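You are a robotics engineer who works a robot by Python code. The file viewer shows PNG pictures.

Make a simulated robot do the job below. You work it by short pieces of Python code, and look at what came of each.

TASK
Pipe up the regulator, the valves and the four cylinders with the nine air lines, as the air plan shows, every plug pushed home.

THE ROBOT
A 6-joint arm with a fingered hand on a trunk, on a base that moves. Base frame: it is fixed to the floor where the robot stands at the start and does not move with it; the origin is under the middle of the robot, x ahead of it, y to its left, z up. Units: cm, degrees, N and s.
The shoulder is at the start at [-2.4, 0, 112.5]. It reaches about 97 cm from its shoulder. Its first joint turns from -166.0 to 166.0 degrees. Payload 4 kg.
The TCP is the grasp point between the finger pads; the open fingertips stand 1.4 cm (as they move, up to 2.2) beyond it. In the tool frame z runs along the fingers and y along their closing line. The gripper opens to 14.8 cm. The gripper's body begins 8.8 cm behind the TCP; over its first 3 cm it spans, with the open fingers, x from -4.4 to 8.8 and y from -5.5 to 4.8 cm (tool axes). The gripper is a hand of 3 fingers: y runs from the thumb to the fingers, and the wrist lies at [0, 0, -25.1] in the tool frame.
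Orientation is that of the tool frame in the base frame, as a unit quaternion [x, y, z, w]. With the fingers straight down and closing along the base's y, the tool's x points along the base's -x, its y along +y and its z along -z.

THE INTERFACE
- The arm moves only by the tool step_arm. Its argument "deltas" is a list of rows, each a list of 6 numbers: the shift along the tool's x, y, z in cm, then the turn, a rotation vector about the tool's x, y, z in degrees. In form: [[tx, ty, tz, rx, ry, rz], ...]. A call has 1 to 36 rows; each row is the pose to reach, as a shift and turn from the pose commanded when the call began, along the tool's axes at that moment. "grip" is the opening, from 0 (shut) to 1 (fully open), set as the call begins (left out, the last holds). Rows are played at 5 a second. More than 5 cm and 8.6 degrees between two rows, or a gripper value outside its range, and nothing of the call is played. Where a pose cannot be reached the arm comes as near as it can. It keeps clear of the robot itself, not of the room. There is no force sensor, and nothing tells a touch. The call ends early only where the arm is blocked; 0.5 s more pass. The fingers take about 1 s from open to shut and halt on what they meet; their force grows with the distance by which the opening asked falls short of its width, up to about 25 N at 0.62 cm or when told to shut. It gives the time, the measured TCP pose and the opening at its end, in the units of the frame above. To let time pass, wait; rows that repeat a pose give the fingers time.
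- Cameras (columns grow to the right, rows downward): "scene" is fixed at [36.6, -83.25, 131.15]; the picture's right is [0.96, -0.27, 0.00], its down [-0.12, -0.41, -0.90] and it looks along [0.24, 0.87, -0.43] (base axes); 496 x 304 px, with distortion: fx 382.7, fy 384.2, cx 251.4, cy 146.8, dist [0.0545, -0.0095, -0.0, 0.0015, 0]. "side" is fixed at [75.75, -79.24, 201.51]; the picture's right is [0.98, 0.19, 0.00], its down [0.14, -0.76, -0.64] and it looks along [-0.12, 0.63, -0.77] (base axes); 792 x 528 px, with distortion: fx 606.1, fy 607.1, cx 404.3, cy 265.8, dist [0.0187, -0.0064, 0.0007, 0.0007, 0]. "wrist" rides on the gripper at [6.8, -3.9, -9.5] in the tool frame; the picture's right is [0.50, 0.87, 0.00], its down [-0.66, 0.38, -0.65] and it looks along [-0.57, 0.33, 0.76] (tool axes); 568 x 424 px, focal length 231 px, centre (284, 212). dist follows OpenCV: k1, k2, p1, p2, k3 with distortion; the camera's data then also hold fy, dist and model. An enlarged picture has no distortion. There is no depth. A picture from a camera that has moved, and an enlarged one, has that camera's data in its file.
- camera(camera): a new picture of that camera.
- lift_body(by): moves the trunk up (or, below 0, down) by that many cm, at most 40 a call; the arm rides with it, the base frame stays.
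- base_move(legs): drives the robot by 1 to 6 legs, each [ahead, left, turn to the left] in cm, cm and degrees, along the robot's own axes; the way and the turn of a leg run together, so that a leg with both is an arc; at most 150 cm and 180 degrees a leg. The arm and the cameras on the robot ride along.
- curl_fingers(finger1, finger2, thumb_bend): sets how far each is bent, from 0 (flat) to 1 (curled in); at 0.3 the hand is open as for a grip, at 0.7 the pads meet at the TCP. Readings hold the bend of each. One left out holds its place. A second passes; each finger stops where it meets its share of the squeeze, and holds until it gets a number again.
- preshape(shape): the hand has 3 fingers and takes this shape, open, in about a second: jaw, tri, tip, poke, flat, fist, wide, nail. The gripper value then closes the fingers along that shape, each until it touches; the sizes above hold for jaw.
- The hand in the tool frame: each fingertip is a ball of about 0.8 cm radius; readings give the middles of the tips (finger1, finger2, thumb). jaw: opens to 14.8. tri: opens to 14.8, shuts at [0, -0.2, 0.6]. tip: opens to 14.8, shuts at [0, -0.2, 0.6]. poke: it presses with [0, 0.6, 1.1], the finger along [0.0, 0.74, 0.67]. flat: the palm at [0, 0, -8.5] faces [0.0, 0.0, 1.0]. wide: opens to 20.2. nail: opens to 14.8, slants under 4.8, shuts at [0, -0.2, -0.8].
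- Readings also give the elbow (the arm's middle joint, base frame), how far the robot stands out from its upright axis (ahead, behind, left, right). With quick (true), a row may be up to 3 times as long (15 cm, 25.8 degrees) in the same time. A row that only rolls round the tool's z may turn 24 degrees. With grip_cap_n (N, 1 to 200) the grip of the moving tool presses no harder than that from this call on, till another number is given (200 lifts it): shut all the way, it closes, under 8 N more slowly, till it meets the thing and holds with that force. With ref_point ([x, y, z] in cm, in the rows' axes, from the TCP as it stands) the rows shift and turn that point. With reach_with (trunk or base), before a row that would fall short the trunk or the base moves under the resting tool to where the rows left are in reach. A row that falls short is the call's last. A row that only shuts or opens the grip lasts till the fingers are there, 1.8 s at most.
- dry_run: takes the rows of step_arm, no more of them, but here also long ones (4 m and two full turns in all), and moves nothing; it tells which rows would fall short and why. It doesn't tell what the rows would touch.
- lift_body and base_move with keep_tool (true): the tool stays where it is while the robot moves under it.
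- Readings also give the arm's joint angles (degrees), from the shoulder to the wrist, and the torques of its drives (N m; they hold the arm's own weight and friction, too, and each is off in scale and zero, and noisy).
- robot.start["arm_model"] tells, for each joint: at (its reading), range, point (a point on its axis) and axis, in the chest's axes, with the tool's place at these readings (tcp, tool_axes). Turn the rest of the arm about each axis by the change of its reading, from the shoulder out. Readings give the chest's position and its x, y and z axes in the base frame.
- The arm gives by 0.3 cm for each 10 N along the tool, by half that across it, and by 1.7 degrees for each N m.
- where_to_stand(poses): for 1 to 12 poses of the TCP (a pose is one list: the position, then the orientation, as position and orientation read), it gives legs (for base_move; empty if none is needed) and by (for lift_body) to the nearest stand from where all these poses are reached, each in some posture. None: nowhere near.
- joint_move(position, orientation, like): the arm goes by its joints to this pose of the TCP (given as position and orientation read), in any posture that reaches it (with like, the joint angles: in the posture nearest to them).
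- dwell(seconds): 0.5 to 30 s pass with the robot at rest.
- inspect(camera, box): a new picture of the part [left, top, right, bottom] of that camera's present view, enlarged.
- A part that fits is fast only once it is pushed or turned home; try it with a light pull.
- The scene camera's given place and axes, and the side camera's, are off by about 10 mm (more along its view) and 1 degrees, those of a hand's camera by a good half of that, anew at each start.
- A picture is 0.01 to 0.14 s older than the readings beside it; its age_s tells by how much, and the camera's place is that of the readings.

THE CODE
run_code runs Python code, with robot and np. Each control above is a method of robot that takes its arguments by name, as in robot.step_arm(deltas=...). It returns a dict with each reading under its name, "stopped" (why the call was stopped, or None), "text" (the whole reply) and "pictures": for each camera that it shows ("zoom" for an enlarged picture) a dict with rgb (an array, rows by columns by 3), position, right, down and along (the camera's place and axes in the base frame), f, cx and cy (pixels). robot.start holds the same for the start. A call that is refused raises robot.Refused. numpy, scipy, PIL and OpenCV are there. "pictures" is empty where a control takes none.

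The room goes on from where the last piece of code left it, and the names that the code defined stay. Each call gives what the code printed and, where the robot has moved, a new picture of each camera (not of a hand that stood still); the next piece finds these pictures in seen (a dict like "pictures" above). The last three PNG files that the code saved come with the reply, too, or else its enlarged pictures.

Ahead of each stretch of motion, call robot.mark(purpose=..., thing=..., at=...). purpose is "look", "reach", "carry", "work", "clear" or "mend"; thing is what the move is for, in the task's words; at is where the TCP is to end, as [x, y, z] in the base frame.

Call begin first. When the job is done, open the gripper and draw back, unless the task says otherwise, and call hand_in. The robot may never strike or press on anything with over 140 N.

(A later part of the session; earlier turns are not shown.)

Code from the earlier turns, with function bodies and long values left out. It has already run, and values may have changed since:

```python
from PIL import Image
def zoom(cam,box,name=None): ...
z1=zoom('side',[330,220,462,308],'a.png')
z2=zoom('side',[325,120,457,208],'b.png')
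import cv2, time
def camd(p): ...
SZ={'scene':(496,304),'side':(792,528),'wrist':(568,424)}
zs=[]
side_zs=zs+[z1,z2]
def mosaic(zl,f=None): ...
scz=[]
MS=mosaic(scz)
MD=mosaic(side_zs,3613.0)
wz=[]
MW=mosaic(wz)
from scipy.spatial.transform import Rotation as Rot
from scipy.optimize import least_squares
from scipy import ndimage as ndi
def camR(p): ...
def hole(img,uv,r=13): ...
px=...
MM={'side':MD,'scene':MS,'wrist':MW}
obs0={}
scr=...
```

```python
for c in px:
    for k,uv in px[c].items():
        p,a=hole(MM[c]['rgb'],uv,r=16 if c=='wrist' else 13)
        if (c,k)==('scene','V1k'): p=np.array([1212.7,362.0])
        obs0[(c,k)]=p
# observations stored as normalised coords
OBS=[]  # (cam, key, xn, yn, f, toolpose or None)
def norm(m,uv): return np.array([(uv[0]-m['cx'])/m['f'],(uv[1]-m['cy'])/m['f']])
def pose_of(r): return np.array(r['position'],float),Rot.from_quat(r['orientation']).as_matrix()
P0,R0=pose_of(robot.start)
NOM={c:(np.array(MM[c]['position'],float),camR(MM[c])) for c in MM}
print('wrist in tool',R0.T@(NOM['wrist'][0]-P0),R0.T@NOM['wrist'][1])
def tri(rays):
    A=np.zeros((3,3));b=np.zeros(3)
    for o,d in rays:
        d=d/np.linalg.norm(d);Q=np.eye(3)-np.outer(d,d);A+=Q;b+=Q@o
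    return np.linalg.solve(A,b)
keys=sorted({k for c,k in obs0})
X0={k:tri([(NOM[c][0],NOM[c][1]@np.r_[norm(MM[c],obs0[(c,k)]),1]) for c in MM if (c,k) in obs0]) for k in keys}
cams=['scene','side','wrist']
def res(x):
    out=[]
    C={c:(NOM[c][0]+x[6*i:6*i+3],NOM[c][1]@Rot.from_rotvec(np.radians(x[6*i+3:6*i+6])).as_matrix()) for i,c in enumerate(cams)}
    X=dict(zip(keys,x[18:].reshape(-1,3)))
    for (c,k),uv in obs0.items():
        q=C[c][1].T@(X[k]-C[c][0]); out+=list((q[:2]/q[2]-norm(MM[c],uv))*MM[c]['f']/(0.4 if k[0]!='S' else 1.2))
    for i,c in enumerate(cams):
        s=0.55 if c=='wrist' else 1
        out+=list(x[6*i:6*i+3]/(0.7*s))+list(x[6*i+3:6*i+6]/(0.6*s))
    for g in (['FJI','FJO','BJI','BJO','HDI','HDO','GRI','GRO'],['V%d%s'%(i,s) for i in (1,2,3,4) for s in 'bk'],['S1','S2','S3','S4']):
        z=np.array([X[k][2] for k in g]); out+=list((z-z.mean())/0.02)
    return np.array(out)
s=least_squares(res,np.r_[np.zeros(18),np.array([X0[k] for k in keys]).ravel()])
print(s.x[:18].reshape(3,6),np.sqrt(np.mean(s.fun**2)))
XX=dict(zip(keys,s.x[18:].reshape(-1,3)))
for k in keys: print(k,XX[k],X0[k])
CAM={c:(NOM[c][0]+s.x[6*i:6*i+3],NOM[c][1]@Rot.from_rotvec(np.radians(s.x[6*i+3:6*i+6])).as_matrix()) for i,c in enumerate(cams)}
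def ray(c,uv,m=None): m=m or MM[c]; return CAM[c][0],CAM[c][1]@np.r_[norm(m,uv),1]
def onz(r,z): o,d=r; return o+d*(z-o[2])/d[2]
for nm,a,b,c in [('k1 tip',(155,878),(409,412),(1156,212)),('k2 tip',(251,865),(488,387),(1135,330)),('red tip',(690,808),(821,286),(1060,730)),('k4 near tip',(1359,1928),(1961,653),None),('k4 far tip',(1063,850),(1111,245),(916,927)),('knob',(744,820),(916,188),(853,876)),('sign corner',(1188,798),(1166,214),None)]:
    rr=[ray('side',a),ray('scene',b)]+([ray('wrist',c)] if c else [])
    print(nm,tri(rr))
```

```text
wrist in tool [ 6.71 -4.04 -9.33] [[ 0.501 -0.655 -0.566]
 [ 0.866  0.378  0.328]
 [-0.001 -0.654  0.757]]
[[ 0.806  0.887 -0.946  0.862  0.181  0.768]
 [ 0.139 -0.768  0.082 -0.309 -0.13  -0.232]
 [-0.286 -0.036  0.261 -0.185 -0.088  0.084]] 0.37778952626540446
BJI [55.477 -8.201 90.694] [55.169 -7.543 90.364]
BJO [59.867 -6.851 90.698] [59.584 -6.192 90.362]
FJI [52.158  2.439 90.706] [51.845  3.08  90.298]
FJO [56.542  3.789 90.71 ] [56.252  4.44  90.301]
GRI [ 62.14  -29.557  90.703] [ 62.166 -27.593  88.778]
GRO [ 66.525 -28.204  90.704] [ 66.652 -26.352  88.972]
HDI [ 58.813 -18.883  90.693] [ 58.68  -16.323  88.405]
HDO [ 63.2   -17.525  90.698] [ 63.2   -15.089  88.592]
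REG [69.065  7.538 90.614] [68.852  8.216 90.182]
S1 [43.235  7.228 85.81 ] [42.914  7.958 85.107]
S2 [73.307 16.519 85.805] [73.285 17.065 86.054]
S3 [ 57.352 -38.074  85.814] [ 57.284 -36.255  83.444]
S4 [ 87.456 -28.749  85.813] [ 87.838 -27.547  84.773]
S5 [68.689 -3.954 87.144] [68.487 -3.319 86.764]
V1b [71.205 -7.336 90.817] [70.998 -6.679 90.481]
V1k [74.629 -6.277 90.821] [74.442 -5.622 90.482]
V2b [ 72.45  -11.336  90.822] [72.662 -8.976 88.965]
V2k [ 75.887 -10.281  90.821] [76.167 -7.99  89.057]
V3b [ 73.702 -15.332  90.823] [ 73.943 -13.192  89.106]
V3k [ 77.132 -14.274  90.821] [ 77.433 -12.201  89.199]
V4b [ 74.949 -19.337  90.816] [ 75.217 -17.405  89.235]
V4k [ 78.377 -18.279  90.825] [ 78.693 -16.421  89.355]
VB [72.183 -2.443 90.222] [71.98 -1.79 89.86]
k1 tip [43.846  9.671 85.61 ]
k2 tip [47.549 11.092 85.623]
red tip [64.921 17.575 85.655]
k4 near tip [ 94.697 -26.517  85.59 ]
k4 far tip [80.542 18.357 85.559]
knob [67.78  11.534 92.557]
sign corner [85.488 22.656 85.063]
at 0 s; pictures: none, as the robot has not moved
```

```python
ang=np.arctan2(*(XX['S4']-XX['S3']+XX['S2']-XX['S1'])[[1,0]]); print(np.degrees(ang), np.degrees(np.arctan2(*(XX['FJI']-XX['GRI'])[[1,0]]))-90)
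RB=Rot.from_euler('z',ang).as_matrix(); OB=np.r_[XX['FJI'][:2],0]
toB=lambda p:(np.array(p)-OB)@RB
frB=lambda q:RB@np.array(q,float)+OB
for k in keys: print(k,toB(XX[k]))
print('robot',toB([0,0,0]))
for nm,a in [('k1 tip',(1154,212)),('k1 body0',(1194,219)),('k1 body1',(1279,236)),('k1 boot',(1305,241)),('edgeA',(1240,204)),('edgeB',(1231,251)),('pinA',(1178,206)),('pinB',(1174,226)),('cA',(1400,252)),('cB',(1398,265))]:
    print(nm,toB(onz(ray('wrist',a),85.6)))
near=[(152,830),(247,816),(319,816),(399,811),(463,789),(546,798),(618,793),(682,763),(1342,1862)]
far=[(110,170),(177,161),(259,160),(319,158),(378,140),(444,149),(507,145),(559,122),(1075,890)]
for a,b in zip(near,far): print(toB(onz(ray('side',a),85.6)),toB(onz(ray('side',b),85.6)))
for nm,a in [('table corner near',(68,2120)),('edge',(18,720)),('far edge',(35,146)),('far edge2',(660,105)),('sign bl',(612,180)),('sign br',(735,830)),('back edge',(1190,790)),('back edge',(1500,1780))]:
    print(nm,toB(onz(ray('side',a),85.0)))
def rayraw(c,uv):
    p=robot.start['pictures'][c]
    K=np.array([[p['f'],0,p['cx']],[0,p.get('fy',p['f']),p['cy']],[0,0,1]])
    n=cv2.undistortPoints(np.array([[uv]],float),K,np.array(p.get('dist',np.zeros(5)),float))[0,0]
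    return CAM[c][0],CAM[c][1]@np.r_[n,1]
print('sign top near',toB(tri([rayraw('side',(519,178)),rayraw('scene',(299.5,42))])),'far',toB(tri([rayraw('side',(482,69)),rayraw('scene',(225.5,27))])))
print('knob',toB([67.78,11.534,92.557]))
print('sol1',toB(tri([ray('side',(940,1237)),ray('scene',(1272,340))])))
print('cyl corner',toB(tri([ray('side',(343,1842)),ray('scene',(1153,810))])))
zoom('scene',[55,0,185,100],'a.png');zoom('side',[215,130,365,260],'b.png');_=zoom('wrist',[0,0,568,424],'c.png')
```

```text
17.189105038841948 17.325963568827206
BJI [  0.026 -11.145  90.694]
BJO [  4.62  -11.153  90.698]
FJI [ 0.     0.    90.706]
FJO [ 4.587 -0.006 90.71 ]
GRI [  0.08  -33.517  90.703]
GRO [  4.669 -33.52   90.704]
HDI [  0.056 -22.336  90.693]
HDO [  4.649 -22.335  90.698]
REG [17.658 -0.125 90.614]
S1 [-7.109  7.212 85.81 ]
S2 [24.365  7.201 85.805]
S3 [ -7.011 -40.238  85.814]
S4 [ 24.505 -40.226  85.813]
S5 [ 13.903 -10.992  87.144]
V1b [ 15.308 -14.967  90.817]
V1k [ 18.892 -14.967  90.821]
V2b [ 15.315 -19.156  90.822]
V2k [ 18.91  -19.164  90.821]
V3b [ 15.33  -23.343  90.823]
V3k [ 18.919 -23.346  90.821]
V4b [ 15.338 -27.538  90.816]
V4k [ 18.925 -27.54   90.825]
VB [ 17.688 -10.582  90.222]
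robot [-50.549  13.084   0.   ]
k1 tip [-5.742  9.325 85.6  ]
k1 body0 [-5.772 10.45  85.6  ]
k1 body1 [-5.772 12.888 85.6  ]
k1 boot [-5.778 13.641 85.6  ]
edgeA [-6.501 11.569 85.6  ]
edgeB [-5.012 11.705 85.6  ]
pinA [-6.068  9.927 85.6  ]
pinB [-5.437  9.961 85.6  ]
cA [-6.026 16.349 85.6  ]
cB [-5.61  16.435 85.6  ]
[-5.82  11.952 85.6  ] [-5.904 54.479 85.6  ]
[-1.825 12.289 85.6  ] [-2.593 54.807 85.6  ]
[ 1.177 11.965 85.6  ] [ 1.432 54.449 85.6  ]
[ 4.536 11.878 85.6  ] [ 4.386 54.284 85.6  ]
[ 7.33  12.797 85.6  ] [ 7.399 55.34  85.6  ]
[10.754 11.927 85.6  ] [10.587 54.305 85.6  ]
[13.804 11.875 85.6  ] [13.719 54.274 85.6  ]
[16.718 13.242 85.6  ] [16.488 55.755 85.6  ]
[ 32.1   -37.884  85.6  ] [31.872  4.641 85.6  ]
table corner near [-11.093 -41.819  85.   ]
edge [-11.294  19.253  85.   ]
far edge [-9.565 57.437 85.   ]
far edge2 [21.793 57.263 85.   ]
sign bl [18.659 51.797 85.   ]
sign br [18.511  9.828 85.   ]
back edge [38.024  9.942 85.   ]
back edge [ 38.46  -35.303  85.   ]
sign top near [ 33.742   9.296 111.456] far [ 33.607  51.304 111.28 ]
knob [17.612  4.072 92.557]
sol1 [ 22.046 -15.014  90.984]
cyl corner [ -1.478 -35.309  89.61 ]
at 0 s; pictures: a.png, b.png, c.png
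```

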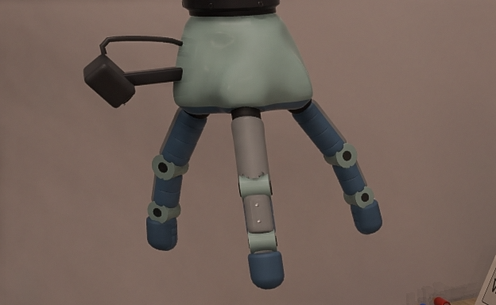

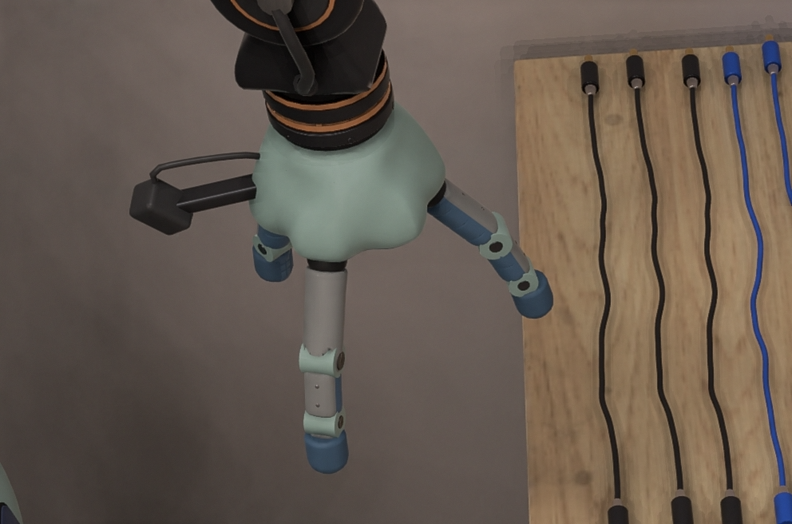

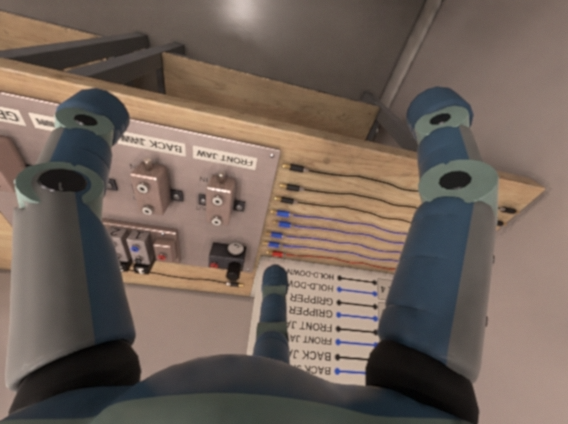

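```python
zoom('side',[0,130,400,500],'a.png');zoom('scene',[0,150,250,304],'b.png');_=zoom('side',[430,0,792,528],'c.png')
# wall corner: vertical line seen in both cameras
def horiz_int(r1,r2):
    A=np.array([r1[1][:2],-r2[1][:2]]).T; t=np.linalg.solve(A,r2[0][:2]-r1[0][:2]); return r1[0]+t[0]*r1[1]
print('corner',toB(horiz_int(rayraw('side',(497,30)),rayraw('scene',(226,12)))))
print('belly display',tri([rayraw('side',(186,292)),rayraw('scene',(10,222))]))
for uv in [(245,455),(265,402)]: print('toe',onz(rayraw('side',uv),3))
```

```text
corner [ 38.587  59.389 117.213]
belly display [ 6.929 -2.9   82.519]
toe [  8.148 -11.518   3.   ]
toe [8.259 8.228 3.   ]
at 0 s; pictures: a.png, b.png, c.png
```

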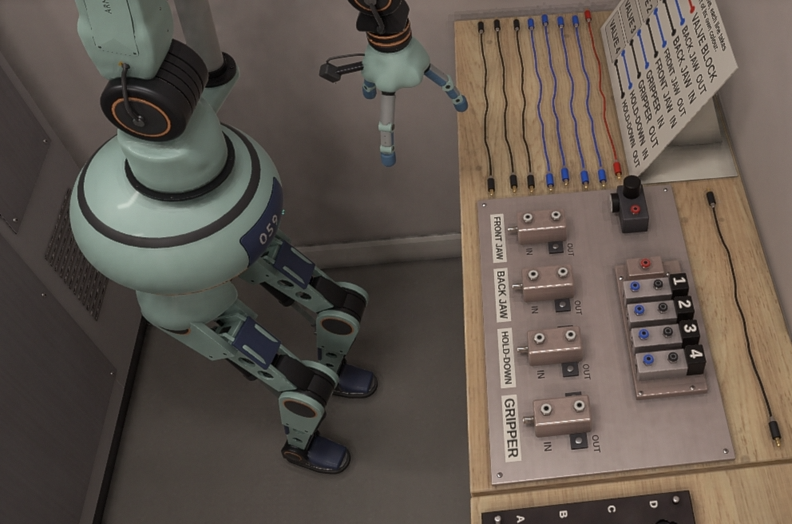

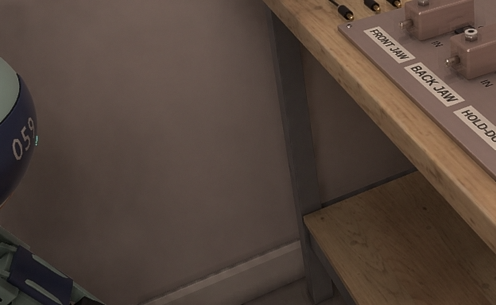

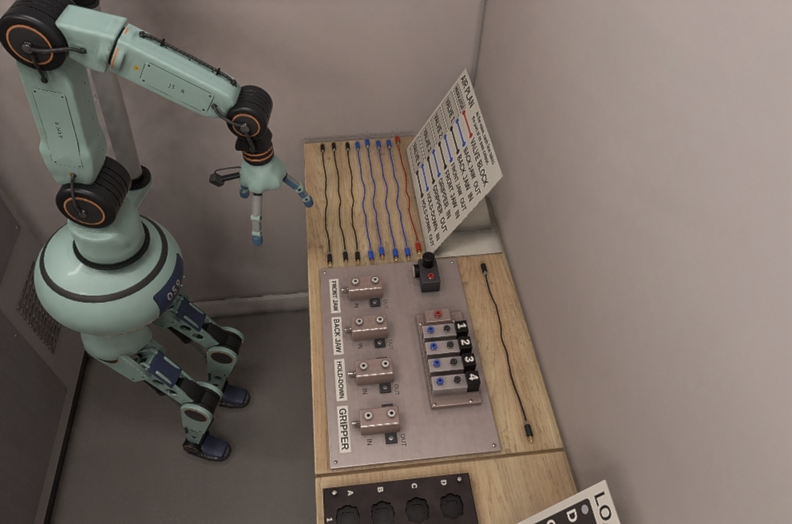

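```python
AM=robot.start['arm_model']; JI=[0,1,3,4,5,6]
def fk(q,full=False):
    R=np.eye(3);t=np.zeros(3);pts=[]
    for j in JI:
        a=np.array(AM['axis'][j]);a=a/np.linalg.norm(a);p=np.array(AM['point'][j])
        pts.append(R@p+t)
        Rj=Rot.from_rotvec(a*np.radians(q[j]-AM['at'][j])).as_matrix()
        t=R@(p-Rj@p)+t;R=R@Rj
    TA=np.array(AM['tool_axes']).T
    out=(R@np.array(AM['tcp'])+t,R@TA)
    return out+(pts,) if full else out
CH0=(np.array(robot.start['chest position']),np.array(robot.start['chest axes']).T)
print(CH0[1]@fk(AM['at'])[0]+CH0[0],CH0[1]@fk(AM['at'])[1])
def ik(P,R,ch,q0):
    Pc=ch[1].T@(P-ch[0]);Rc=ch[1].T@R
    def f(x):
        q=np.zeros(7);q[JI]=x;p,r=fk(q)
        return np.r_[p-Pc,Rot.from_matrix(Rc.T@r).as_rotvec()*30,(x-np.array(q0)[JI])*1e-4]
    s=least_squares(f,np.array(q0,float)[JI]);q=np.zeros(7);q[JI]=s.x
    return q,np.linalg.norm(s.fun[:6])
def chest_at(u,v,hd=0):
    Rz=Rot.from_euler('z',ang+np.radians(hd)).as_matrix();o=frB([u,v,0])
    return (o+Rz@CH0[0],Rz@CH0[1])
def Rpick(pin_az,al):
    # board-frame azimuth in which the pin points; al = angle between tool z and the plug axis
    a=np.array([np.cos(np.radians(pin_az)),np.sin(np.radians(pin_az)),0]);al=np.radians(al);up=np.array([0,0,1.])
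    z=a*np.cos(al)-up*np.sin(al);y=-a*np.sin(al)-up*np.cos(al)
    return RB@np.array([np.cross(y,z),y,z]).T
def Rins(lean_az,al):
    return Rpick(lean_az,al+90)
def interp(P0,R0,P1,R1,n):
    rv=Rot.from_matrix(R0.T@R1).as_rotvec()
    return [(P0+(P1-P0)*t,R0@Rot.from_rotvec(rv*t).as_matrix()) for t in np.linspace(0,1,n+1)[1:]]
for uv in [(-35,-4)]:
    ch=chest_at(*uv);q=np.array(AM['at']);P,R=ch[1]@fk(q)[0]+ch[0],ch[1]@fk(q)[1]
    seq=[('k1',[-5.8,12,86],Rpick(-90,42)),('red',[16.7,13,86],Rpick(-90,42)),('HDO',[4.6,-22,93],Rins(-90,42)),('GRI',[0,-33.5,93],Rins(-90,42)),('V4k',[19,-27.5,93],Rins(-90,42)),('k4',[32,-38,86],Rpick(-90,42)),('FJI',[0,0,93],Rins(-90,42)),('mid',[0,0,100],Rpick(0,90)),('2nd',[-5,12,86],Rpick(90,42)),('2nd',[-3,33,86],Rpick(90,42)),('2nd',[16,33,86],Rpick(90,42)),('V1k',[19,-15,93],Rins(90,42)),('V4k',[19,-27.5,93],Rins(90,42)),('GRI',[0,-33.5,93],Rins(90,42))]
    for nm,p,r in seq:
        for pp,rr in interp(P,R,frB(p),r,8): q,e=ik(pp,rr,ch,q)
        P,R=frB(p),r
        print(nm,q.round(0),round(e,2))
for z in (25,30,35,40): print('knee',z,onz(rayraw('side',(225,378)),z),onz(rayraw('side',(257,333)),z))
```

```text
[ 34.378   4.29  109.611] [[-1.  0.  0.]
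 [ 0.  1.  0.]
 [-0. -0. -1.]]
k1 [-47.  45.   0. 109. -38.  67. -11.] 0.0
red [-33.  62.   0.  63. -42.  84. -38.] 0.0
HDO [  40.   40.    0.   94.   37.   75. -152.] 0.0
GRI [  51.   47.    0.   82.   30.   84. -156.] 0.0
V4k [  36.   63.    0.   46.   37.   94. -134.] 0.0
k4 [ 12.  77.   0.  28. -51.  66. -81.] 0.0
FJI [  19.   25.    0.  126.   55.   54. -155.] 0.0
mid [  -6.    5.    0.  126.   -1.   42. -173.] 0.0
2nd [   5.   35.    0.  136.   85.   49. -359.] 0.0
2nd [ -27.   39.    0.  125.  109.   41. -349.] 0.0
2nd [ -19.   51.    0.   88.   74.   45. -312.] 0.0
V1k [  -6.   41.    0.   89.  -51.   60. -231.] 0.0
V4k [   7.   41.    0.   89.  -55.   53. -238.] 0.0
GRI [  19.   25.    0.  126.  -82.   37. -214.] 0.0
knee 25 [ 0.106  4.111 25.   ] [ 4.401 22.596 25.   ]
knee 30 [ 2.252  1.73  30.   ] [ 6.425 19.691 30.   ]
knee 35 [ 4.397 -0.652 35.   ] [ 8.45  16.786 35.   ]
knee 40 [ 6.543 -3.034 40.   ] [10.474 13.881 40.   ]
at 0 s; pictures: none, as the robot has not moved
```

```python
tgt=frB([-34,-4,0]);th=ang
V=np.array([[np.sin(th),-(1-np.cos(th))],[1-np.cos(th),np.sin(th)]])/th
al_=np.linalg.solve(V,tgt[:2]);print(tgt,al_)
robot.mark(purpose='reach',thing='first black air line',at=[float(x) for x in frB([0.3,0.3,109.6])])
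r=robot.base_move(legs=[[float(al_[0]),float(al_[1]),float(np.degrees(th))]])
print(r['text']); LAST=r
```

```text
[ 20.859 -11.43    0.   ] [ 18.987 -14.473]
time_s: 2.3
position: [52.25, 2.73, 109.55]
orientation: [-0.149, 0.989, 0.001, -0.001]
finger_gap: 14.78
shape: jaw
bend: [0.3, 0.3, 0.3]
fingertips: [[7.09, 4.12, 0.69], [-7.15, 4.12, 0.52], [0.04, -8.25, 0.61]]
joint angles: [-7.3, -4.7, 0.0, 119.1, -1.1, 58.0, -82.2]
joint torques: [0.54, -9.15, -0.39, -8.05, -0.01, -0.14, 0.04]
elbow: [23.61, -10.31, 149.53]
trunk travel left (down, up): [-27.5, 4.2]
robot x, y, heading: [20.67, -11.16, 17.4]
stands out: [42.6, 27.8, 33.4, 26.0]
chest position: [15.62, -13.05, 112.9]
chest axes: [[0.947, 0.2925, -0.1325], [-0.2951, 0.9555, 0.0002], [0.1267, 0.0389, 0.9912]]
at 2 s; pictures: scene, wrist, side
```

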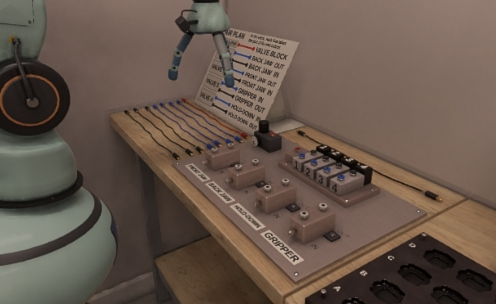

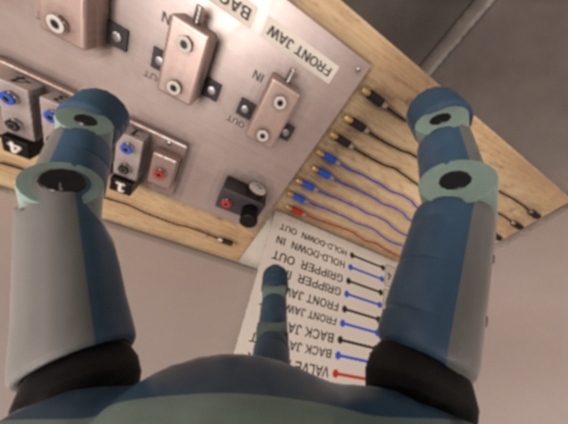

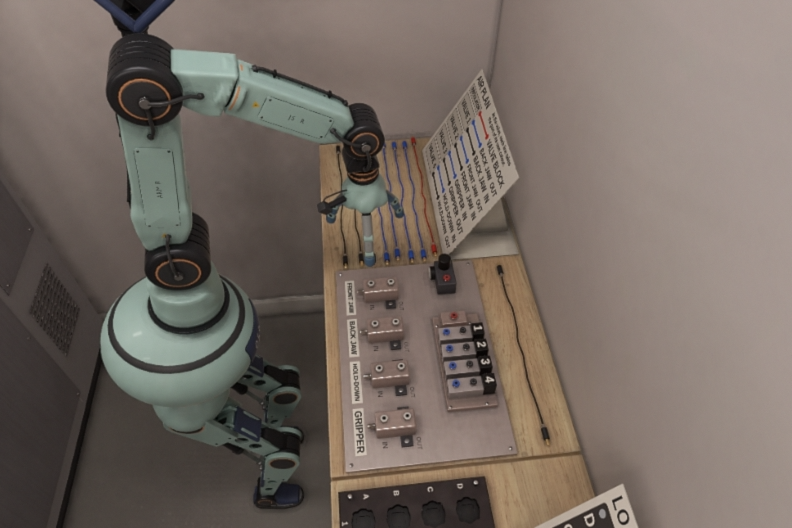

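```python
import pickle
WN=(R0.T@(NOM['wrist'][0]-P0),R0.T@NOM['wrist'][1])
pw=seen['wrist'];P1,R1=pose_of(LAST)
print(R1.T@(pw['position']-P1),Rot.from_matrix((R1.T@camR(pw)).T@WN[1]).as_rotvec(degrees=True),LAST['position'],LAST['orientation'])
# wrist correction in its own axes
WC=(NOM['wrist'][1].T@(CAM['wrist'][0]-NOM['wrist'][0]),NOM['wrist'][1].T@CAM['wrist'][1])
def wristcam(p):
    R=camR(p);return (np.array(p['position'])+R@WC[0],R@WC[1])
CAM['wrist']=wristcam(pw)
def projn(C,X):
    q=(np.atleast_2d(X)-C[0])@C[1];return q[:,:2]/q[:,2:]
def proj(C,m,X):
    o=projn(C,X)*m['f']+[m['cx'],m['cy']];return o[0] if np.ndim(X)==1 else o
def rawpx(c,X,C=None):
    p=robot.start['pictures'][c];n=projn(C or CAM[c],X)[0];d=p.get('dist',np.zeros(5));r2=n@n
    nd=n*(1+d[0]*r2+d[1]*r2*r2)+[2*d[2]*n[0]*n[1]+d[3]*(r2+2*n[0]**2),d[2]*(r2+2*n[1]**2)+2*d[3]*n[0]*n[1]]
    return nd*[p['f'],p.get('fy',p['f'])]+[p['cx'],p['cy']]
def look(c,X,k=6,name=None):
    W,H=SZ[c];u,v=rawpx(c,X);w,h=int(np.ceil(W/k)),int(np.ceil(H/k))
    x=int(np.clip(round(u-w/2),0,W-w));y=int(np.clip(round(v-h/2),0,H-h))
    return zoom(c,[x,y,x+w,y+h],name)
def rectify(C,m,X,half=1.3,st=0.02,e1=None,e2=None,half2=None):
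    e1=RB[:,0] if e1 is None else e1;e2=RB[:,1] if e2 is None else e2
    g=np.arange(-half,half+st/2,st);g2=g if half2 is None else np.arange(-half2,half2+st/2,st)
    a,b=np.meshgrid(g,g2)
    uv=proj(C,m,X+a.reshape(-1,1)*e1+b.reshape(-1,1)*e2)-.5
    return cv2.remap(m['rgb'],uv[:,0].reshape(a.shape).astype('f4'),uv[:,1].reshape(a.shape).astype('f4'),cv2.INTER_CUBIC),g
def findhole(C,m,X,half=1.2):
    im,g=rectify(C,m,X,half);st=g[1]-g[0]
    G=np.log(im.astype('f4').max(2)+8)
    k=np.arange(-22,23)*st;rr=np.hypot(*np.meshgrid(k,k))
    a=(rr<0.27).astype('f4');b=((rr>0.31)&(rr<0.41)).astype('f4')
    S=cv2.filter2D(G,-1,b/b.sum()-a/a.sum(),borderType=cv2.BORDER_REPLICATE)
    S[:18]=S[-18:]=0;S[:,:18]=S[:,-18:]=0
    j,i=np.unravel_index(S.argmax(),S.shape);c=np.array([i,j],float)
    L=im.astype('f4').max(2);an=np.linspace(0,2*np.pi,48,endpoint=False);rs=np.arange(9,23,.25)
    for it in range(2):
        pr=ndi.map_coordinates(L,[c[1]+np.outer(np.sin(an),rs),c[0]+np.outer(np.cos(an),rs)],order=1)
        lo=pr[:,:6].mean(1);hi=pr.max(1);e=rs[(pr>(lo+.5*(hi-lo))[:,None]).argmax(1)]
        A=np.c_[np.cos(an),np.sin(an),np.ones(48)];w=np.ones(48)
        for _ in range(5):
            sol=np.linalg.lstsq(A*w[:,None],e*w,rcond=None)[0];rsd=e-A@sol;w=1/np.sqrt(1+(rsd/.7)**2)
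        c=c+sol[:2]
    d=g[0]+c*st
    Xh=X+d[0]*RB[:,0]+d[1]*RB[:,1]
    return projn(C,Xh)[0],d,float(S.max()),sol[2]*st,float(np.percentile(np.abs(rsd),85))*st
PORTS=[k for k in keys if k[0]!='S']
def inside(C,m,X,mg=25):
    if (X-C[0])@C[1][:,2]<1: return False
    u,v=proj(C,m,X);h,w=m['rgb'].shape[:2];return mg<u<w-mg and mg<v<h-mg
def wrist_obs(names,verbose=True,half=1.2):
    out={};pics=[];C=CAM['wrist']
    for k in names:
        if (XX[k]-C[0])@C[1][:,2]<2: continue
        u,v=rawpx('wrist',XX[k])
        if not(8<u<560 and 8<v<416): continue
        m=next((p for p in pics if inside(C,p,XX[k],70)),None)
        if m is None: m=look('wrist',XX[k]);pics.append(m)
        n,d,sc,rad,rs=findhole(C,m,XX[k],half)
        ok=sc>0.25 and 0.22<rad<0.36 and rs<0.022
        if verbose: print(k,d,round(sc,2),round(rad,3),round(rs,3),ok)
        if ok: out[k]=n
    return out
VIEWS=[]
fixed_obs={}
for c,m in (('side',MD),('scene',MS)):
    for k in PORTS:
        n,d,sc,rad,rs=findhole(CAM[c],m,XX[k]);fixed_obs[(c,k)]=n;print(c,k,d,round(sc,2),round(rad,3),round(rs,3))
C0=wristcam(MW)
VIEWS.append(dict(r=robot.start,cam=(NOM['wrist'][0],NOM['wrist'][1]),obs={k:findhole(C0,MW,XX[k])[0] for k in px['wrist']}))
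o=wrist_obs(PORTS);VIEWS.append(dict(r=LAST,cam=(np.array(pw['position']),camR(pw)),obs=o))
```

```text
[ 6.762 -4.073 -9.558] [-0.008  0.133  0.126] [52.25, 2.73, 109.55] [-0.149, 0.989, 0.001, -0.001]
side BJI [-0.  0.] 0.89 0.357 0.008
side BJO [0.005 0.001] 0.9 0.357 0.007
side FJI [-0.003  0.004] 0.93 0.358 0.007
side FJO [0.004 0.005] 0.92 0.358 0.007
side GRI [-0.004  0.001] 1.12 0.355 0.007
side GRO [0.002 0.005] 1.13 0.355 0.006
side HDI [0.001 0.001] 0.89 0.356 0.007
side HDO [ 0.002 -0.   ] 0.9 0.357 0.008
side REG [-0.002 -0.004] 1.03 0.341 0.006
side V1b [-0.001  0.007] 0.99 0.342 0.008
side V1k [ 0.004 -0.002] 0.96 0.336 0.009
side V2b [0.001 0.003] 1.0 0.343 0.007
side V2k [-0.002  0.006] 0.97 0.336 0.008
side V3b [-0.002  0.001] 1.02 0.343 0.008
side V3k [-0.001  0.002] 0.96 0.336 0.008
side V4b [0.001 0.   ] 1.05 0.343 0.007
side V4k [0.    0.004] 0.94 0.336 0.006
side VB [-0.001  0.001] 1.05 0.342 0.008
scene BJI [0.01  0.001] 0.81 0.368 0.011
scene BJO [-0.    -0.002] 0.94 0.358 0.008
scene FJI [0.007 0.012] 0.79 0.359 0.008
scene FJO [0.015 0.024] 0.83 0.36 0.01
scene GRI [0.003 0.005] 0.98 0.356 0.009
scene GRO [0.008 0.003] 0.97 0.355 0.01
scene HDI [-0.008 -0.006] 0.97 0.358 0.008
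scene HDO [-0.001  0.005] 0.95 0.36 0.01
scene REG [0.004 0.013] 0.77 0.323 0.018
scene V1b [ 0.001 -0.001] 0.89 0.335 0.011
scene V1k [-0.002 -0.009] 0.77 0.319 0.025
scene V2b [-0.002 -0.004] 0.93 0.336 0.012
scene V2k [-0.005 -0.003] 0.81 0.324 0.016
scene V3b [-0.003 -0.004] 0.92 0.342 0.008
scene V3k [ 0.001 -0.   ] 0.82 0.33 0.015
scene V4b [-0.003 -0.005] 0.95 0.34 0.011
scene V4k [ 0.011 -0.001] 0.84 0.327 0.018
scene VB [-0.005 -0.013] 0.96 0.33 0.015
BJI [ 0.333 -0.248] 0.54 0.353 0.007 True
BJO [ 0.331 -0.249] 0.78 0.351 0.006 True
FJI [ 0.361 -0.233] 1.24 0.347 0.008 True
FJO [ 0.364 -0.228] 0.88 0.35 0.005 True
HDO [ 0.301 -0.253] 0.8 0.351 0.007 True
REG [ 0.382 -0.217] 1.15 0.334 0.007 True
V1b [ 0.34  -0.247] 1.02 0.337 0.007 True
V1k [ 0.357 -0.255] 1.04 0.328 0.004 True
V2b [-0.775 -0.577] 0.22 0.243 0.126 False
V2k [-0.663  0.176] 0.17 0.258 0.067 False
V3b [ 0.319 -0.27 ] 0.99 0.339 0.006 True
V3k [ 0.086 -0.753] 0.22 0.194 0.1 False
V4b [ 0.311 -0.276] 0.97 0.34 0.005 True
V4k [ 0.331 -0.287] 0.96 0.333 0.007 True
VB [ 0.356 -0.242] 1.12 0.337 0.007 True
at 2 s; pictures: 055_zoom.png, 056_zoom.png, 057_zoom.png
```

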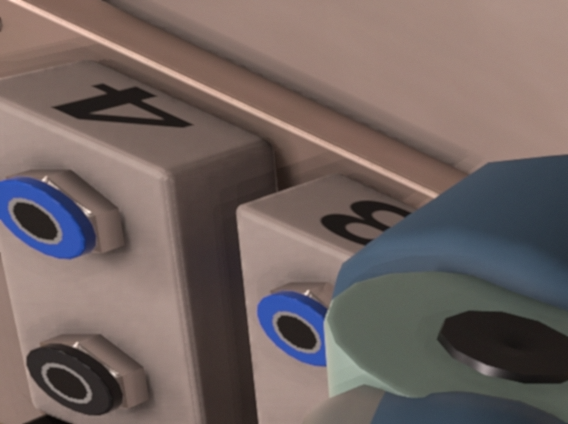

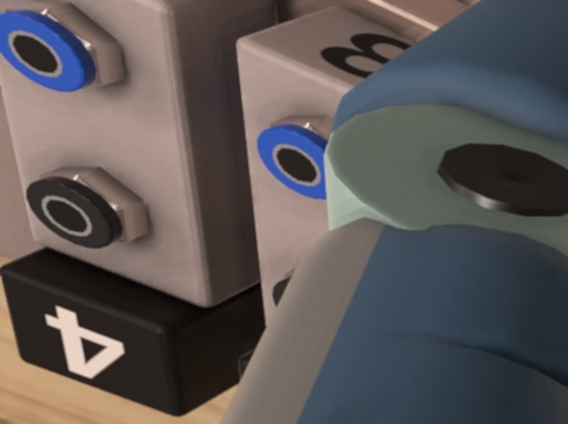

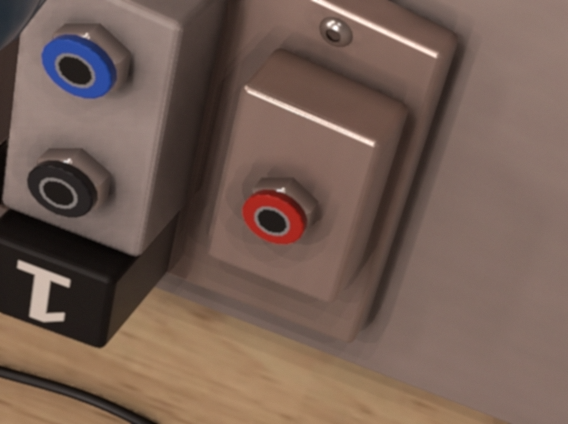

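```python
MOUNT=(np.array([6.76,-3.95,-9.48]),WN[1].copy())
rv=lambda x:Rot.from_rotvec(np.radians(x)).as_matrix()
lg=lambda R:Rot.from_matrix(R).as_rotvec(degrees=True)
def BA(verbose=True):
    global XX,WC,RB,OB,ang,MOUNT
    nv=len(VIEWS);K=PORTS
    init=[(v['cam'][0]+v['cam'][1]@WC[0],v['cam'][1]@WC[1]) for v in VIEWS]
    def unpack(x):
        C={c:(NOM[c][0]+x[6*i:6*i+3],NOM[c][1]@rv(x[6*i+3:6*i+6])) for i,c in enumerate(['scene','side'])}
        wc=(x[12:15],rv(x[15:18]));mt=(np.array([6.8,-3.9,-9.5])+x[18:21],WN[1]@rv(x[21:24]))
        X=dict(zip(K,x[24:24+54].reshape(-1,3)))
        Vs=[(init[i][0]+y[:3],init[i][1]@rv(y[3:])) for i,y in enumerate(x[78:].reshape(-1,6))]
        return C,wc,mt,X,Vs
    def f(x,det=False):
        C,wc,mt,X,Vs=unpack(x);o=[];D=[]
        for c,ff in (('side',3613),('scene',2289)):
            o+=list(((projn(C[c],np.array([X[k] for k in K]))-np.array([fixed_obs[(c,k)] for k in K]))*ff/0.2).ravel())
        for v,Cv in zip(VIEWS,Vs):
            ks=list(v['obs'])
            if ks: o+=list(((projn(Cv,np.array([X[k] for k in ks]))-np.array([v['obs'][k] for k in ks]))*1380/0.5).ravel())
            a=Cv[0]-(v['cam'][0]+v['cam'][1]@wc[0]);b=lg(Cv[1]@(v['cam'][1]@wc[1]).T)
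            P,R=pose_of(v['r']);Rc=Cv[1]@(mt[1]).T;a2=Cv[0]-Rc@mt[0]-P;b2=lg(Rc@R.T)
            o+=list(a/0.1)+list(b/0.12)+list(a2/0.1)+list(b2/0.12);D.append(np.r_[a,b,a2,b2])
        o+=list(x[0:3]/.7)+list(x[3:6]/.6)+list(x[6:9]/.7)+list(x[9:12]/.6)+list(x[12:15]/.4)+list(x[15:18]/.35)+list(x[18:21]/.4)+list(x[21:24]/.4)
        o+=list((mt[0]-np.array([6.8,-3.93,-9.5])-WN[1]@wc[0])/0.06)
        cy=['FJI','FJO','BJI','BJO','HDI','HDO','GRI','GRO'];va=['V%d%s'%(i,s) for i in (1,2,3,4) for s in 'bk']
        for g in (cy,va):
            z=np.array([X[k][2] for k in g]);o+=list((z-z.mean())/0.005)
        d=lambda a,b:np.linalg.norm(X[a]-X[b])
        o+=[(d(cy[2*i],cy[2*i+1])-4.6)/.005 for i in range(4)]+[(d(va[2*i],va[2*i+1])-3.6)/.005 for i in range(4)]+[(d('V1b','V4b')-12.6)/.005,(d('V1k','V4k')-12.6)/.005]
        return np.array(D) if det else np.array(o)
    x0=np.r_[np.zeros(12),WC[0],lg(WC[1]),np.zeros(6),np.array([XX[k] for k in K]).ravel(),np.zeros(6*nv)]
    s=least_squares(f,x0,loss='soft_l1',f_scale=2)
    C,wc,mt,X,Vs=unpack(s.x);CAM.update(C);WC=wc;MOUNT=mt;XX.update(X)
    for v,Cv in zip(VIEWS,Vs): v['C']=Cv
    dv=XX['FJI']+XX['FJO']-XX['GRI']-XX['GRO'];ang=np.arctan2(dv[1],dv[0])-np.pi/2
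    RB=Rot.from_euler('z',ang).as_matrix();OB=np.r_[XX['FJI'][:2],0]
    if verbose:
        print('rms',np.sqrt(np.mean(s.fun**2)));print(s.x[:24].reshape(4,6));print(f(s.x,True));print(np.degrees(ang),XX['FJI'])
BA()
for k in PORTS: print(k,toB(XX[k]))
CMD=list(pose_of(LAST));CMD[1]=Rot.from_euler('z',17.2,degrees=True).as_matrix()@np.diag([-1.,1,-1])
def play(poses,**kw):
    global LAST
    rows=[[float(a) for a in np.r_[CMD[1].T@(p-CMD[0]),lg(CMD[1].T@r)]] for p,r in poses]
    r=robot.step_arm(deltas=rows,**kw);LAST=r
    CMD[0],CMD[1]=poses[-1][0].copy(),poses[-1][1].copy()
    P,R=pose_of(r)
    print('t',r['time_s'],'stopped',r['stopped'],'TCP(B)',toB(P),'err',(P-CMD[0])@RB,lg(R@CMD[1].T)@RB,'gap',r['finger_gap'])
    print('  tips',r['fingertips'],'q',r['joint angles'],'tq',r['joint torques'])
    return r
def line(P1,R1,step=4.0,dstep=8.0,start=None,n=None):
    P0_,R0_=start or CMD
    n=n or int(max(1,np.ceil(np.linalg.norm(P1-P0_)/step),np.ceil(np.linalg.norm(lg(R0_.T@R1))/dstep)))
    return interp(P0_,R0_,P1,R1,n)
```

```text
rms 0.4305023340497267
[[ 1.081  1.206 -1.24   0.919  0.222  0.816]
 [ 0.014 -0.804 -0.133 -0.203  0.106 -0.255]
 [ 0.284  0.245 -0.035 -0.026  0.045  0.154]
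 [-0.013  0.265 -0.173 -0.019 -0.031  0.094]]
[[ 0.032  0.009  0.093 -0.009 -0.008 -0.012  0.102 -0.057 -0.062  0.078  0.034 -0.007]
 [-0.108  0.075 -0.037  0.019  0.02   0.002 -0.046 -0.029  0.033 -0.041 -0.043  0.014]]
17.18880550372916 [52.524  2.852 90.472]
BJI [  0.001 -11.19   90.471]
BJO [  4.601 -11.192  90.47 ]
FJI [ 0.     0.    90.472]
FJO [ 4.6    0.    90.473]
GRI [  0.    -33.592  90.474]
GRO [  4.6   -33.594  90.472]
HDI [  0.001 -22.399  90.469]
HDO [  4.601 -22.394  90.47 ]
REG [17.695 -0.11  90.365]
V1b [ 15.3   -14.999  90.572]
V1k [ 18.899 -15.001  90.57 ]
V2b [ 15.3   -19.196  90.572]
V2k [ 18.9   -19.202  90.571]
V3b [ 15.3   -23.398  90.573]
V3k [ 18.9   -23.399  90.572]
V4b [ 15.299 -27.6    90.57 ]
V4k [ 18.899 -27.601  90.573]
VB [ 17.701 -10.6    89.968]
at 2 s; pictures: none, as the robot has not moved
```

```python
from PIL import ImageDraw
CAM['wrist']=VIEWS[-1]['C']
def rayC(C,m,uv): return C[0],C[1]@np.r_[norm(m,uv),1]
Cw0=VIEWS[0]['C']
for nm,a,b,c in [('k1 tip',(155,875),(409,410),(1163,213)),('k2 tip',(251,862),(488,385),(1142,331)),('k4 near tip',(1358,1924),(1959,651),None),('sign corner',(1188,798),(1166,214),None),('S1',(124,917),(401,434),(1087,156))]:
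    rr=[rayC(CAM['side'],MD,a),rayC(CAM['scene'],MS,b)]+([rayC(Cw0,MW,c)] if c else [])
    print(nm,toB(tri(rr)))
def grid(im,g,g2=None,step=0.5,off=(0,0)):
    g2=g if g2 is None else g2
    I=Image.fromarray(np.ascontiguousarray(im));d=ImageDraw.Draw(I);st=g[1]-g[0]
    for t in np.arange(np.ceil((g[0]+off[0])/step)*step,g[-1]+off[0],step):
        x=(t-off[0]-g[0])/st;d.line([x,0,x,8],fill=(255,255,0));d.text((x+2,8),'%g'%round(t,2),fill=(255,255,0))
    for t in np.arange(np.ceil((g2[0]+off[1])/step)*step,g2[-1]+off[1],step):
        y=(t-off[1]-g2[0])/st;d.line([0,y,8,y],fill=(255,255,0));d.text((10,y-5),'%g'%round(t,2),fill=(255,255,0))
    return np.array(I)
X=frB([-5.8,11.5,85.4]);mw=look('wrist',X)
ims=[]
for C,m in ((CAM['wrist'],mw),(Cw0,MW),(CAM['side'],MD)):
    im,g=rectify(C,m,X,3.0,0.007,RB[:,1],RB[:,0],1.2);ims.append(grid(im,g,np.arange(-1.2,1.2,.007),off=(11.5,-5.8)))
Image.fromarray(np.vstack(ims)).save('a.png')
```

```text
k1 tip [-5.761  9.62  85.31 ]
k2 tip [-1.783  9.896 85.319]
k4 near tip [ 32.072 -40.203  85.348]
sign corner [37.978  9.565 84.768]
S1 [-7.134  7.257 85.557]
at 2 s; pictures: a.png
```

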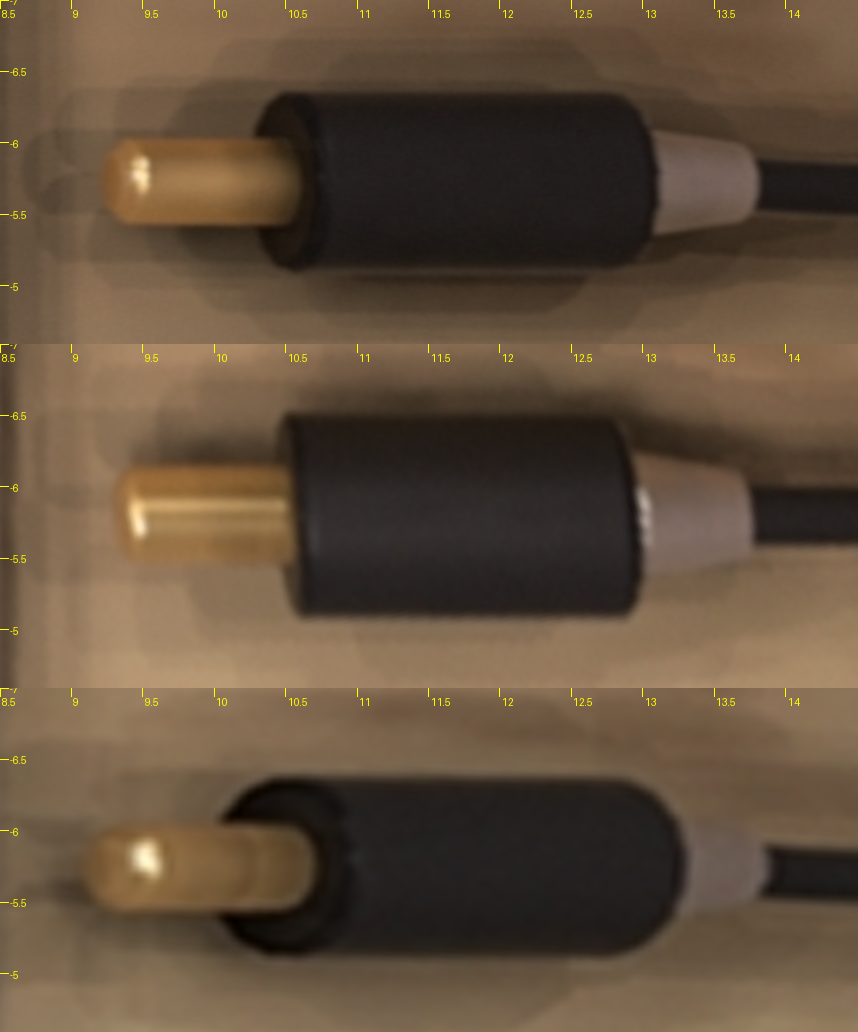

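```python
from scipy.interpolate import PchipInterpolator, CubicSpline
from scipy.spatial.transform import Slerp
ZT=84.72;UP=np.array([0,0,1.])
def smooth(wps,vmax=4.0,wmax=8.0,v0=0.45,v1=0.3,blend=0.35):
    """rounded polyline through (P,R) waypoints from CMD; rows with easing"""
    W=[tuple(CMD)]+list(wps);L=[0]
    for a,b in zip(W,W[1:]): L.append(L[-1]+max(np.linalg.norm(b[0]-a[0])/vmax,np.linalg.norm(lg(a[1].T@b[1]))/wmax,1e-3))
    L=np.array(L);s=np.linspace(0,L[-1],400)
    P=np.array([np.interp(s,L,[w[0][i] for w in W]) for i in range(3)]).T
    Q=Slerp(L,Rot.from_matrix([w[1] for w in W]))(s).as_quat()
    for i in range(1,len(Q)):
        if Q[i]@Q[i-1]<0: Q[i]*=-1
    if len(W)>2:
        sg=max(1,blend*min(np.diff(L).min(),3)/(s[1]))
        def sm(A):
            n=399;E=np.vstack([2*A[0]-A[n:0:-1],A,2*A[-1]-A[-2:-n-2:-1]]);return ndi.gaussian_filter1d(E,sg,axis=0)[n:n+400]
        P=sm(P);Q=sm(Q)
    Rr=Rot.from_quat(Q)
    ds=np.maximum(np.linalg.norm(np.diff(P,axis=0),axis=1)/vmax,np.degrees((Rr[:-1].inv()*Rr[1:]).magnitude())/wmax)
    S=np.r_[0,np.cumsum(ds)];mid=(S[1:]+S[:-1])/2
    sp=np.minimum(1,np.minimum(np.sqrt(v0**2*.5+0.8*mid),np.sqrt(v1**2*.5+0.5*(S[-1]-mid))))
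    T=np.r_[0,np.cumsum(ds/sp)];n=int(np.ceil(T[-1]))
    idx=np.interp(np.linspace(0,T[-1],n+1)[1:],T,np.arange(400));sl=Slerp(np.arange(400),Rr)
    return [(np.array([np.interp(i,np.arange(400),P[:,k]) for k in range(3)]),sl(min(i,399)).as_matrix()) for i in idx]
def chest(): return (np.array(LAST['chest position']),np.array(LAST['chest axes']).T)
def check(poses,show=False):
    q=np.array(LAST['joint angles'],float);ch=chest();Q=[];em=0
    for p,r in poses: q,e=ik(p,r,ch,q);Q.append(q);em=max(em,e)
    Q=np.array(Q);print('rows',len(poses),'ik err %.2f'%em,'min',Q.min(0).round(),'max',Q.max(0).round(),'end',Q[-1].round())
    if show: print(Q.round())
    rg=np.array(AM['range']);ok=em<0.1 and (Q>=rg[:,0]-1e-6).all() and (Q<=rg[:,1]+1e-6).all()
    return ok
def go(wps,grip=None,cap=None,**kw):
    ps=smooth(wps,**kw);assert check(ps)
    a={}
    if grip is not None: a['grip']=grip
    if cap is not None: a['grip_cap_n']=cap
    while ps:
        n=len(ps) if len(ps)<=36 else 36
        r=play(ps[:n],**a);ps=ps[n:];a={}
        if r['stopped']: print(r['text']);break
    return r
PIN=np.array([0,0.81,0.9])
def mark(p,t,P): robot.mark(purpose=p,thing=t,at=[round(float(x),1) for x in P])
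def addview(names=None,verbose=False,half=1.0):
    pw=robot.camera(camera='wrist')['pictures']['wrist'];CAM['wrist']=wristcam(pw)
    o=wrist_obs(names or PORTS,verbose,half);v=dict(r=LAST,cam=(np.array(pw['position']),camR(pw)),obs=o,cmd=(CMD[0].copy(),CMD[1].copy()))
    VIEWS.append(v);print('seen',list(o));return v
R=Rpick(-90,42);Pp=frB([-5.76,12.0,ZT+0.8+2.5])-R@PIN
mark('reach','first black air line plug',Pp-2.5*UP)
r=go([(Pp,R)],grip=0.165)
```

```text
rows 8 ik err 0.00 min [-48.  -3.   0. 110. -37.  54. -74.] max [-12.  40.   0. 124.  -7.  70. -13.] end [-48.  40.   0. 110. -37.  70. -13.]
t 4.3 stopped None TCP(B) [-5.758 12.09  89.45 ] err [ 0.002 -0.037  0.226] [0.169 0.08  0.011] gap 2.96
  tips [[1.88, 1.03, 0.58], [-1.94, 1.09, 0.58], [-0.01, -2.57, 0.57]] q [-47.7, 40.3, 0.0, 110.5, -36.9, 70.0, -13.0] tq [-2.03, -17.63, 0.06, -4.91, -0.25, 0.7, 0.1]
at 4 s; pictures: scene, wrist, side
```

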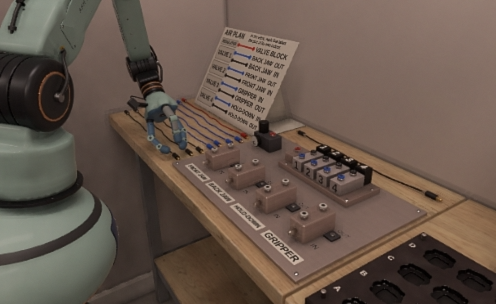

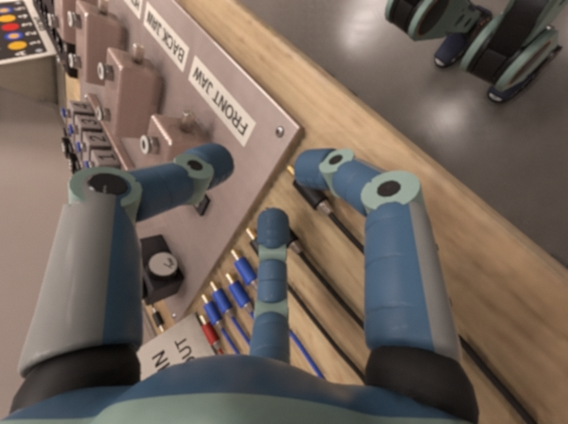

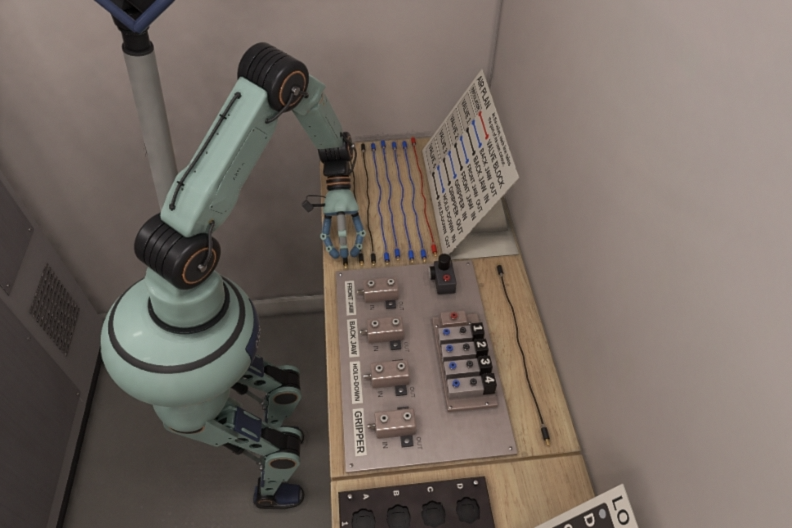

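```python
P,R=pose_of(LAST)
v=addview(verbose=True)
BA()
CAM['wrist']=v['C']
X=P+R@np.array([0,0,-2])
def overlay(c,m,pts,rad=0.8,col=(255,255,0)):
    I=Image.fromarray(m['rgb']);d=ImageDraw.Draw(I);C=CAM[c]
    for X in pts:
        dv=X-C[0];D=np.linalg.norm(dv);dv/=D;e1=np.cross(dv,[0.3,0.5,0.8]);e1/=np.linalg.norm(e1);e2=np.cross(dv,e1)
        an=np.linspace(0,2*np.pi,40);rr=rad/np.sqrt(1-(rad/D)**2)
        for u in proj(C,m,X+rr*(np.outer(np.cos(an),e1)+np.outer(np.sin(an),e2))): d.point(tuple(u-.5),fill=col)
    return np.array(I)
def toolpose(C):
    R=C[1]@MOUNT[1].T;return C[0]-R@MOUNT[0],R
Pt,Rt=toolpose(CAM['wrist']);print(toB(Pt),toB(P))
tips=[Pt+Rt@np.array(t) for t in LAST['fingertips']]
a=look('side',X);b=look('scene',X,5);c=zoom('wrist',[170,110,370,260])
Image.fromarray(overlay('side',a,tips)).save('a.png');Image.fromarray(overlay('scene',b,tips)).save('b.png');Image.fromarray(overlay('wrist',c,tips)).save('c.png')
```

```text
BJI [-0.416 -0.167] 0.19 0.297 0.091 False
BJO [-0.396 -0.183] 0.29 0.311 0.071 False
FJI [-0.316 -0.43 ] 0.23 0.319 0.08 False
FJO [0.346 0.524] 0.28 0.33 0.069 False
GRO [0.63  0.725] 0.45 0.26 0.092 False
HDI [-0.032  0.276] 0.2 0.299 0.054 False
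HDO [0.636 0.515] 0.33 0.232 0.106 False
REG [-0.642 -0.192] 0.01 0.254 0.109 False
V1b [-0.263 -0.139] 0.35 0.315 0.075 False
V1k [-0.634  0.536] 0.26 0.256 0.049 False
V2b [0.565 0.575] 0.4 0.287 0.053 False
V2k [-0.298 -0.205] 0.45 0.278 0.058 False
V3b [-0.465 -0.122] 0.26 0.29 0.051 False
V3k [-0.323 -0.255] 0.45 0.288 0.065 False
V4b [-0.501 -0.12 ] 0.27 0.308 0.077 False
V4k [ 0.281 -0.109] 0.41 0.31 0.073 False
VB [0.196 0.528] 0.01 0.251 0.077 False
seen []
rms 0.43776315818074535
[[ 1.081  1.205 -1.241  0.919  0.222  0.816]
 [ 0.013 -0.805 -0.133 -0.203  0.106 -0.254]
 [ 0.28   0.255 -0.046 -0.031  0.041  0.14 ]
 [-0.011  0.266 -0.157 -0.017 -0.027  0.109]]
[[ 0.029  0.011  0.077 -0.001  0.002 -0.019  0.105 -0.059 -0.047  0.068  0.026  0.001]
 [-0.111  0.076 -0.053  0.024  0.033 -0.006 -0.043 -0.03   0.049 -0.047 -0.054  0.022]
 [-0.006  0.08   0.09  -0.015 -0.008  0.028  0.006 -0.08  -0.09   0.027 -0.007 -0.013]]
17.188729005747632 [52.524  2.851 90.471]
[-5.776 12.013 89.36 ] [-5.758 12.091 89.45 ]
at 4 s; pictures: a.png, b.png, c.png
```

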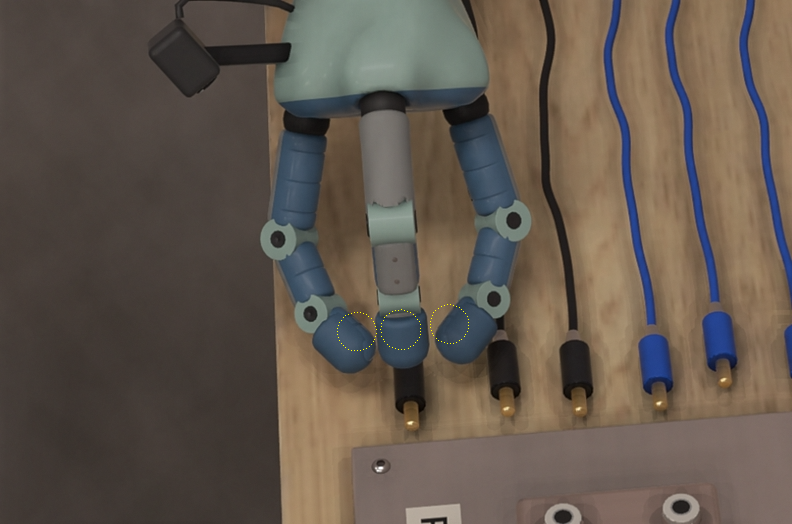

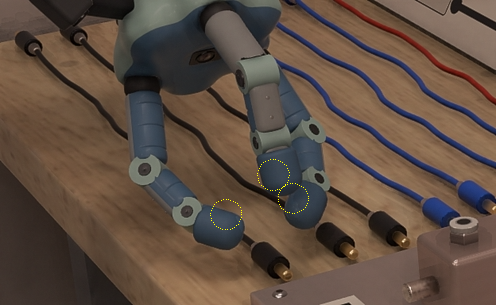

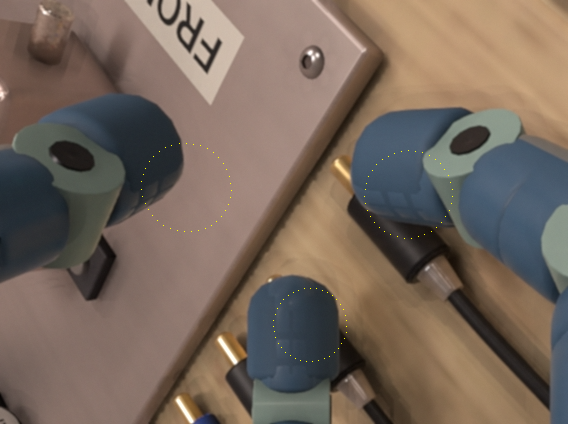

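```python
for nm,pa,pb,pc in [('f1',(350,347),(225,229),(402,165)),('f2',(461,339),(305,208),(294,318)),('th',(403,343),(277,174),(133,147))]:
    rr=[rayC(CAM['side'],a,pa),rayC(CAM['scene'],b,pb),rayC(CAM['wrist'],c,pc)]
    X=tri(rr);X2=tri(rr[:2]);print(nm,Rt.T@(X-Pt),Rt.T@(X2-Pt),toB(X),[round(float(np.linalg.norm(np.cross(X-o,d/np.linalg.norm(d)))),2) for o,d in rr])
rr=robot.camera(camera='wrist');print(rr['text'])
# start pose check, open hand
def rp(c,X): return rawpx(c,X)
ims=[]
for cn in ('side','scene'):
    p=robot.start['pictures'][cn];im=cv2.resize(p['rgb'],None,fx=5,fy=5,interpolation=cv2.INTER_CUBIC)
    for t in robot.start['fingertips']:
        X=P0+R0@np.array(t);u=rawpx(cn,X)*5;cv2.circle(im,(int(u[0]),int(u[1])),int(5*0.8*p['f']/np.linalg.norm(X-CAM[cn][0])),(255,255,0),1)
    u=(rawpx(cn,P0)*5).astype(int);ims.append(im[u[1]-250:u[1]+150,u[0]-280:u[0]+280])
Image.fromarray(np.hstack(ims)).save('a.png')
c2=zoom('wrist',[240,190,320,262],'b.png');c3=zoom('wrist',[280,130,375,201],'c.png')
```

```text
f1 [2.192 0.896 1.242] [2.21  1.253 1.199] [-7.969 11.695 87.864] [0.08, 0.15, 0.14]
f2 [-2.363  0.97   1.224] [-2.354  1.162  1.218] [-3.415 11.758 87.816] [0.03, 0.1, 0.1]
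th [ 0.063 -3.672  1.017] [ 0.04  -3.419  0.984] [-5.837  8.793 91.397] [0.13, 0.16, 0.06]
taken
at 4 s; pictures: a.png, b.png, c.png
```

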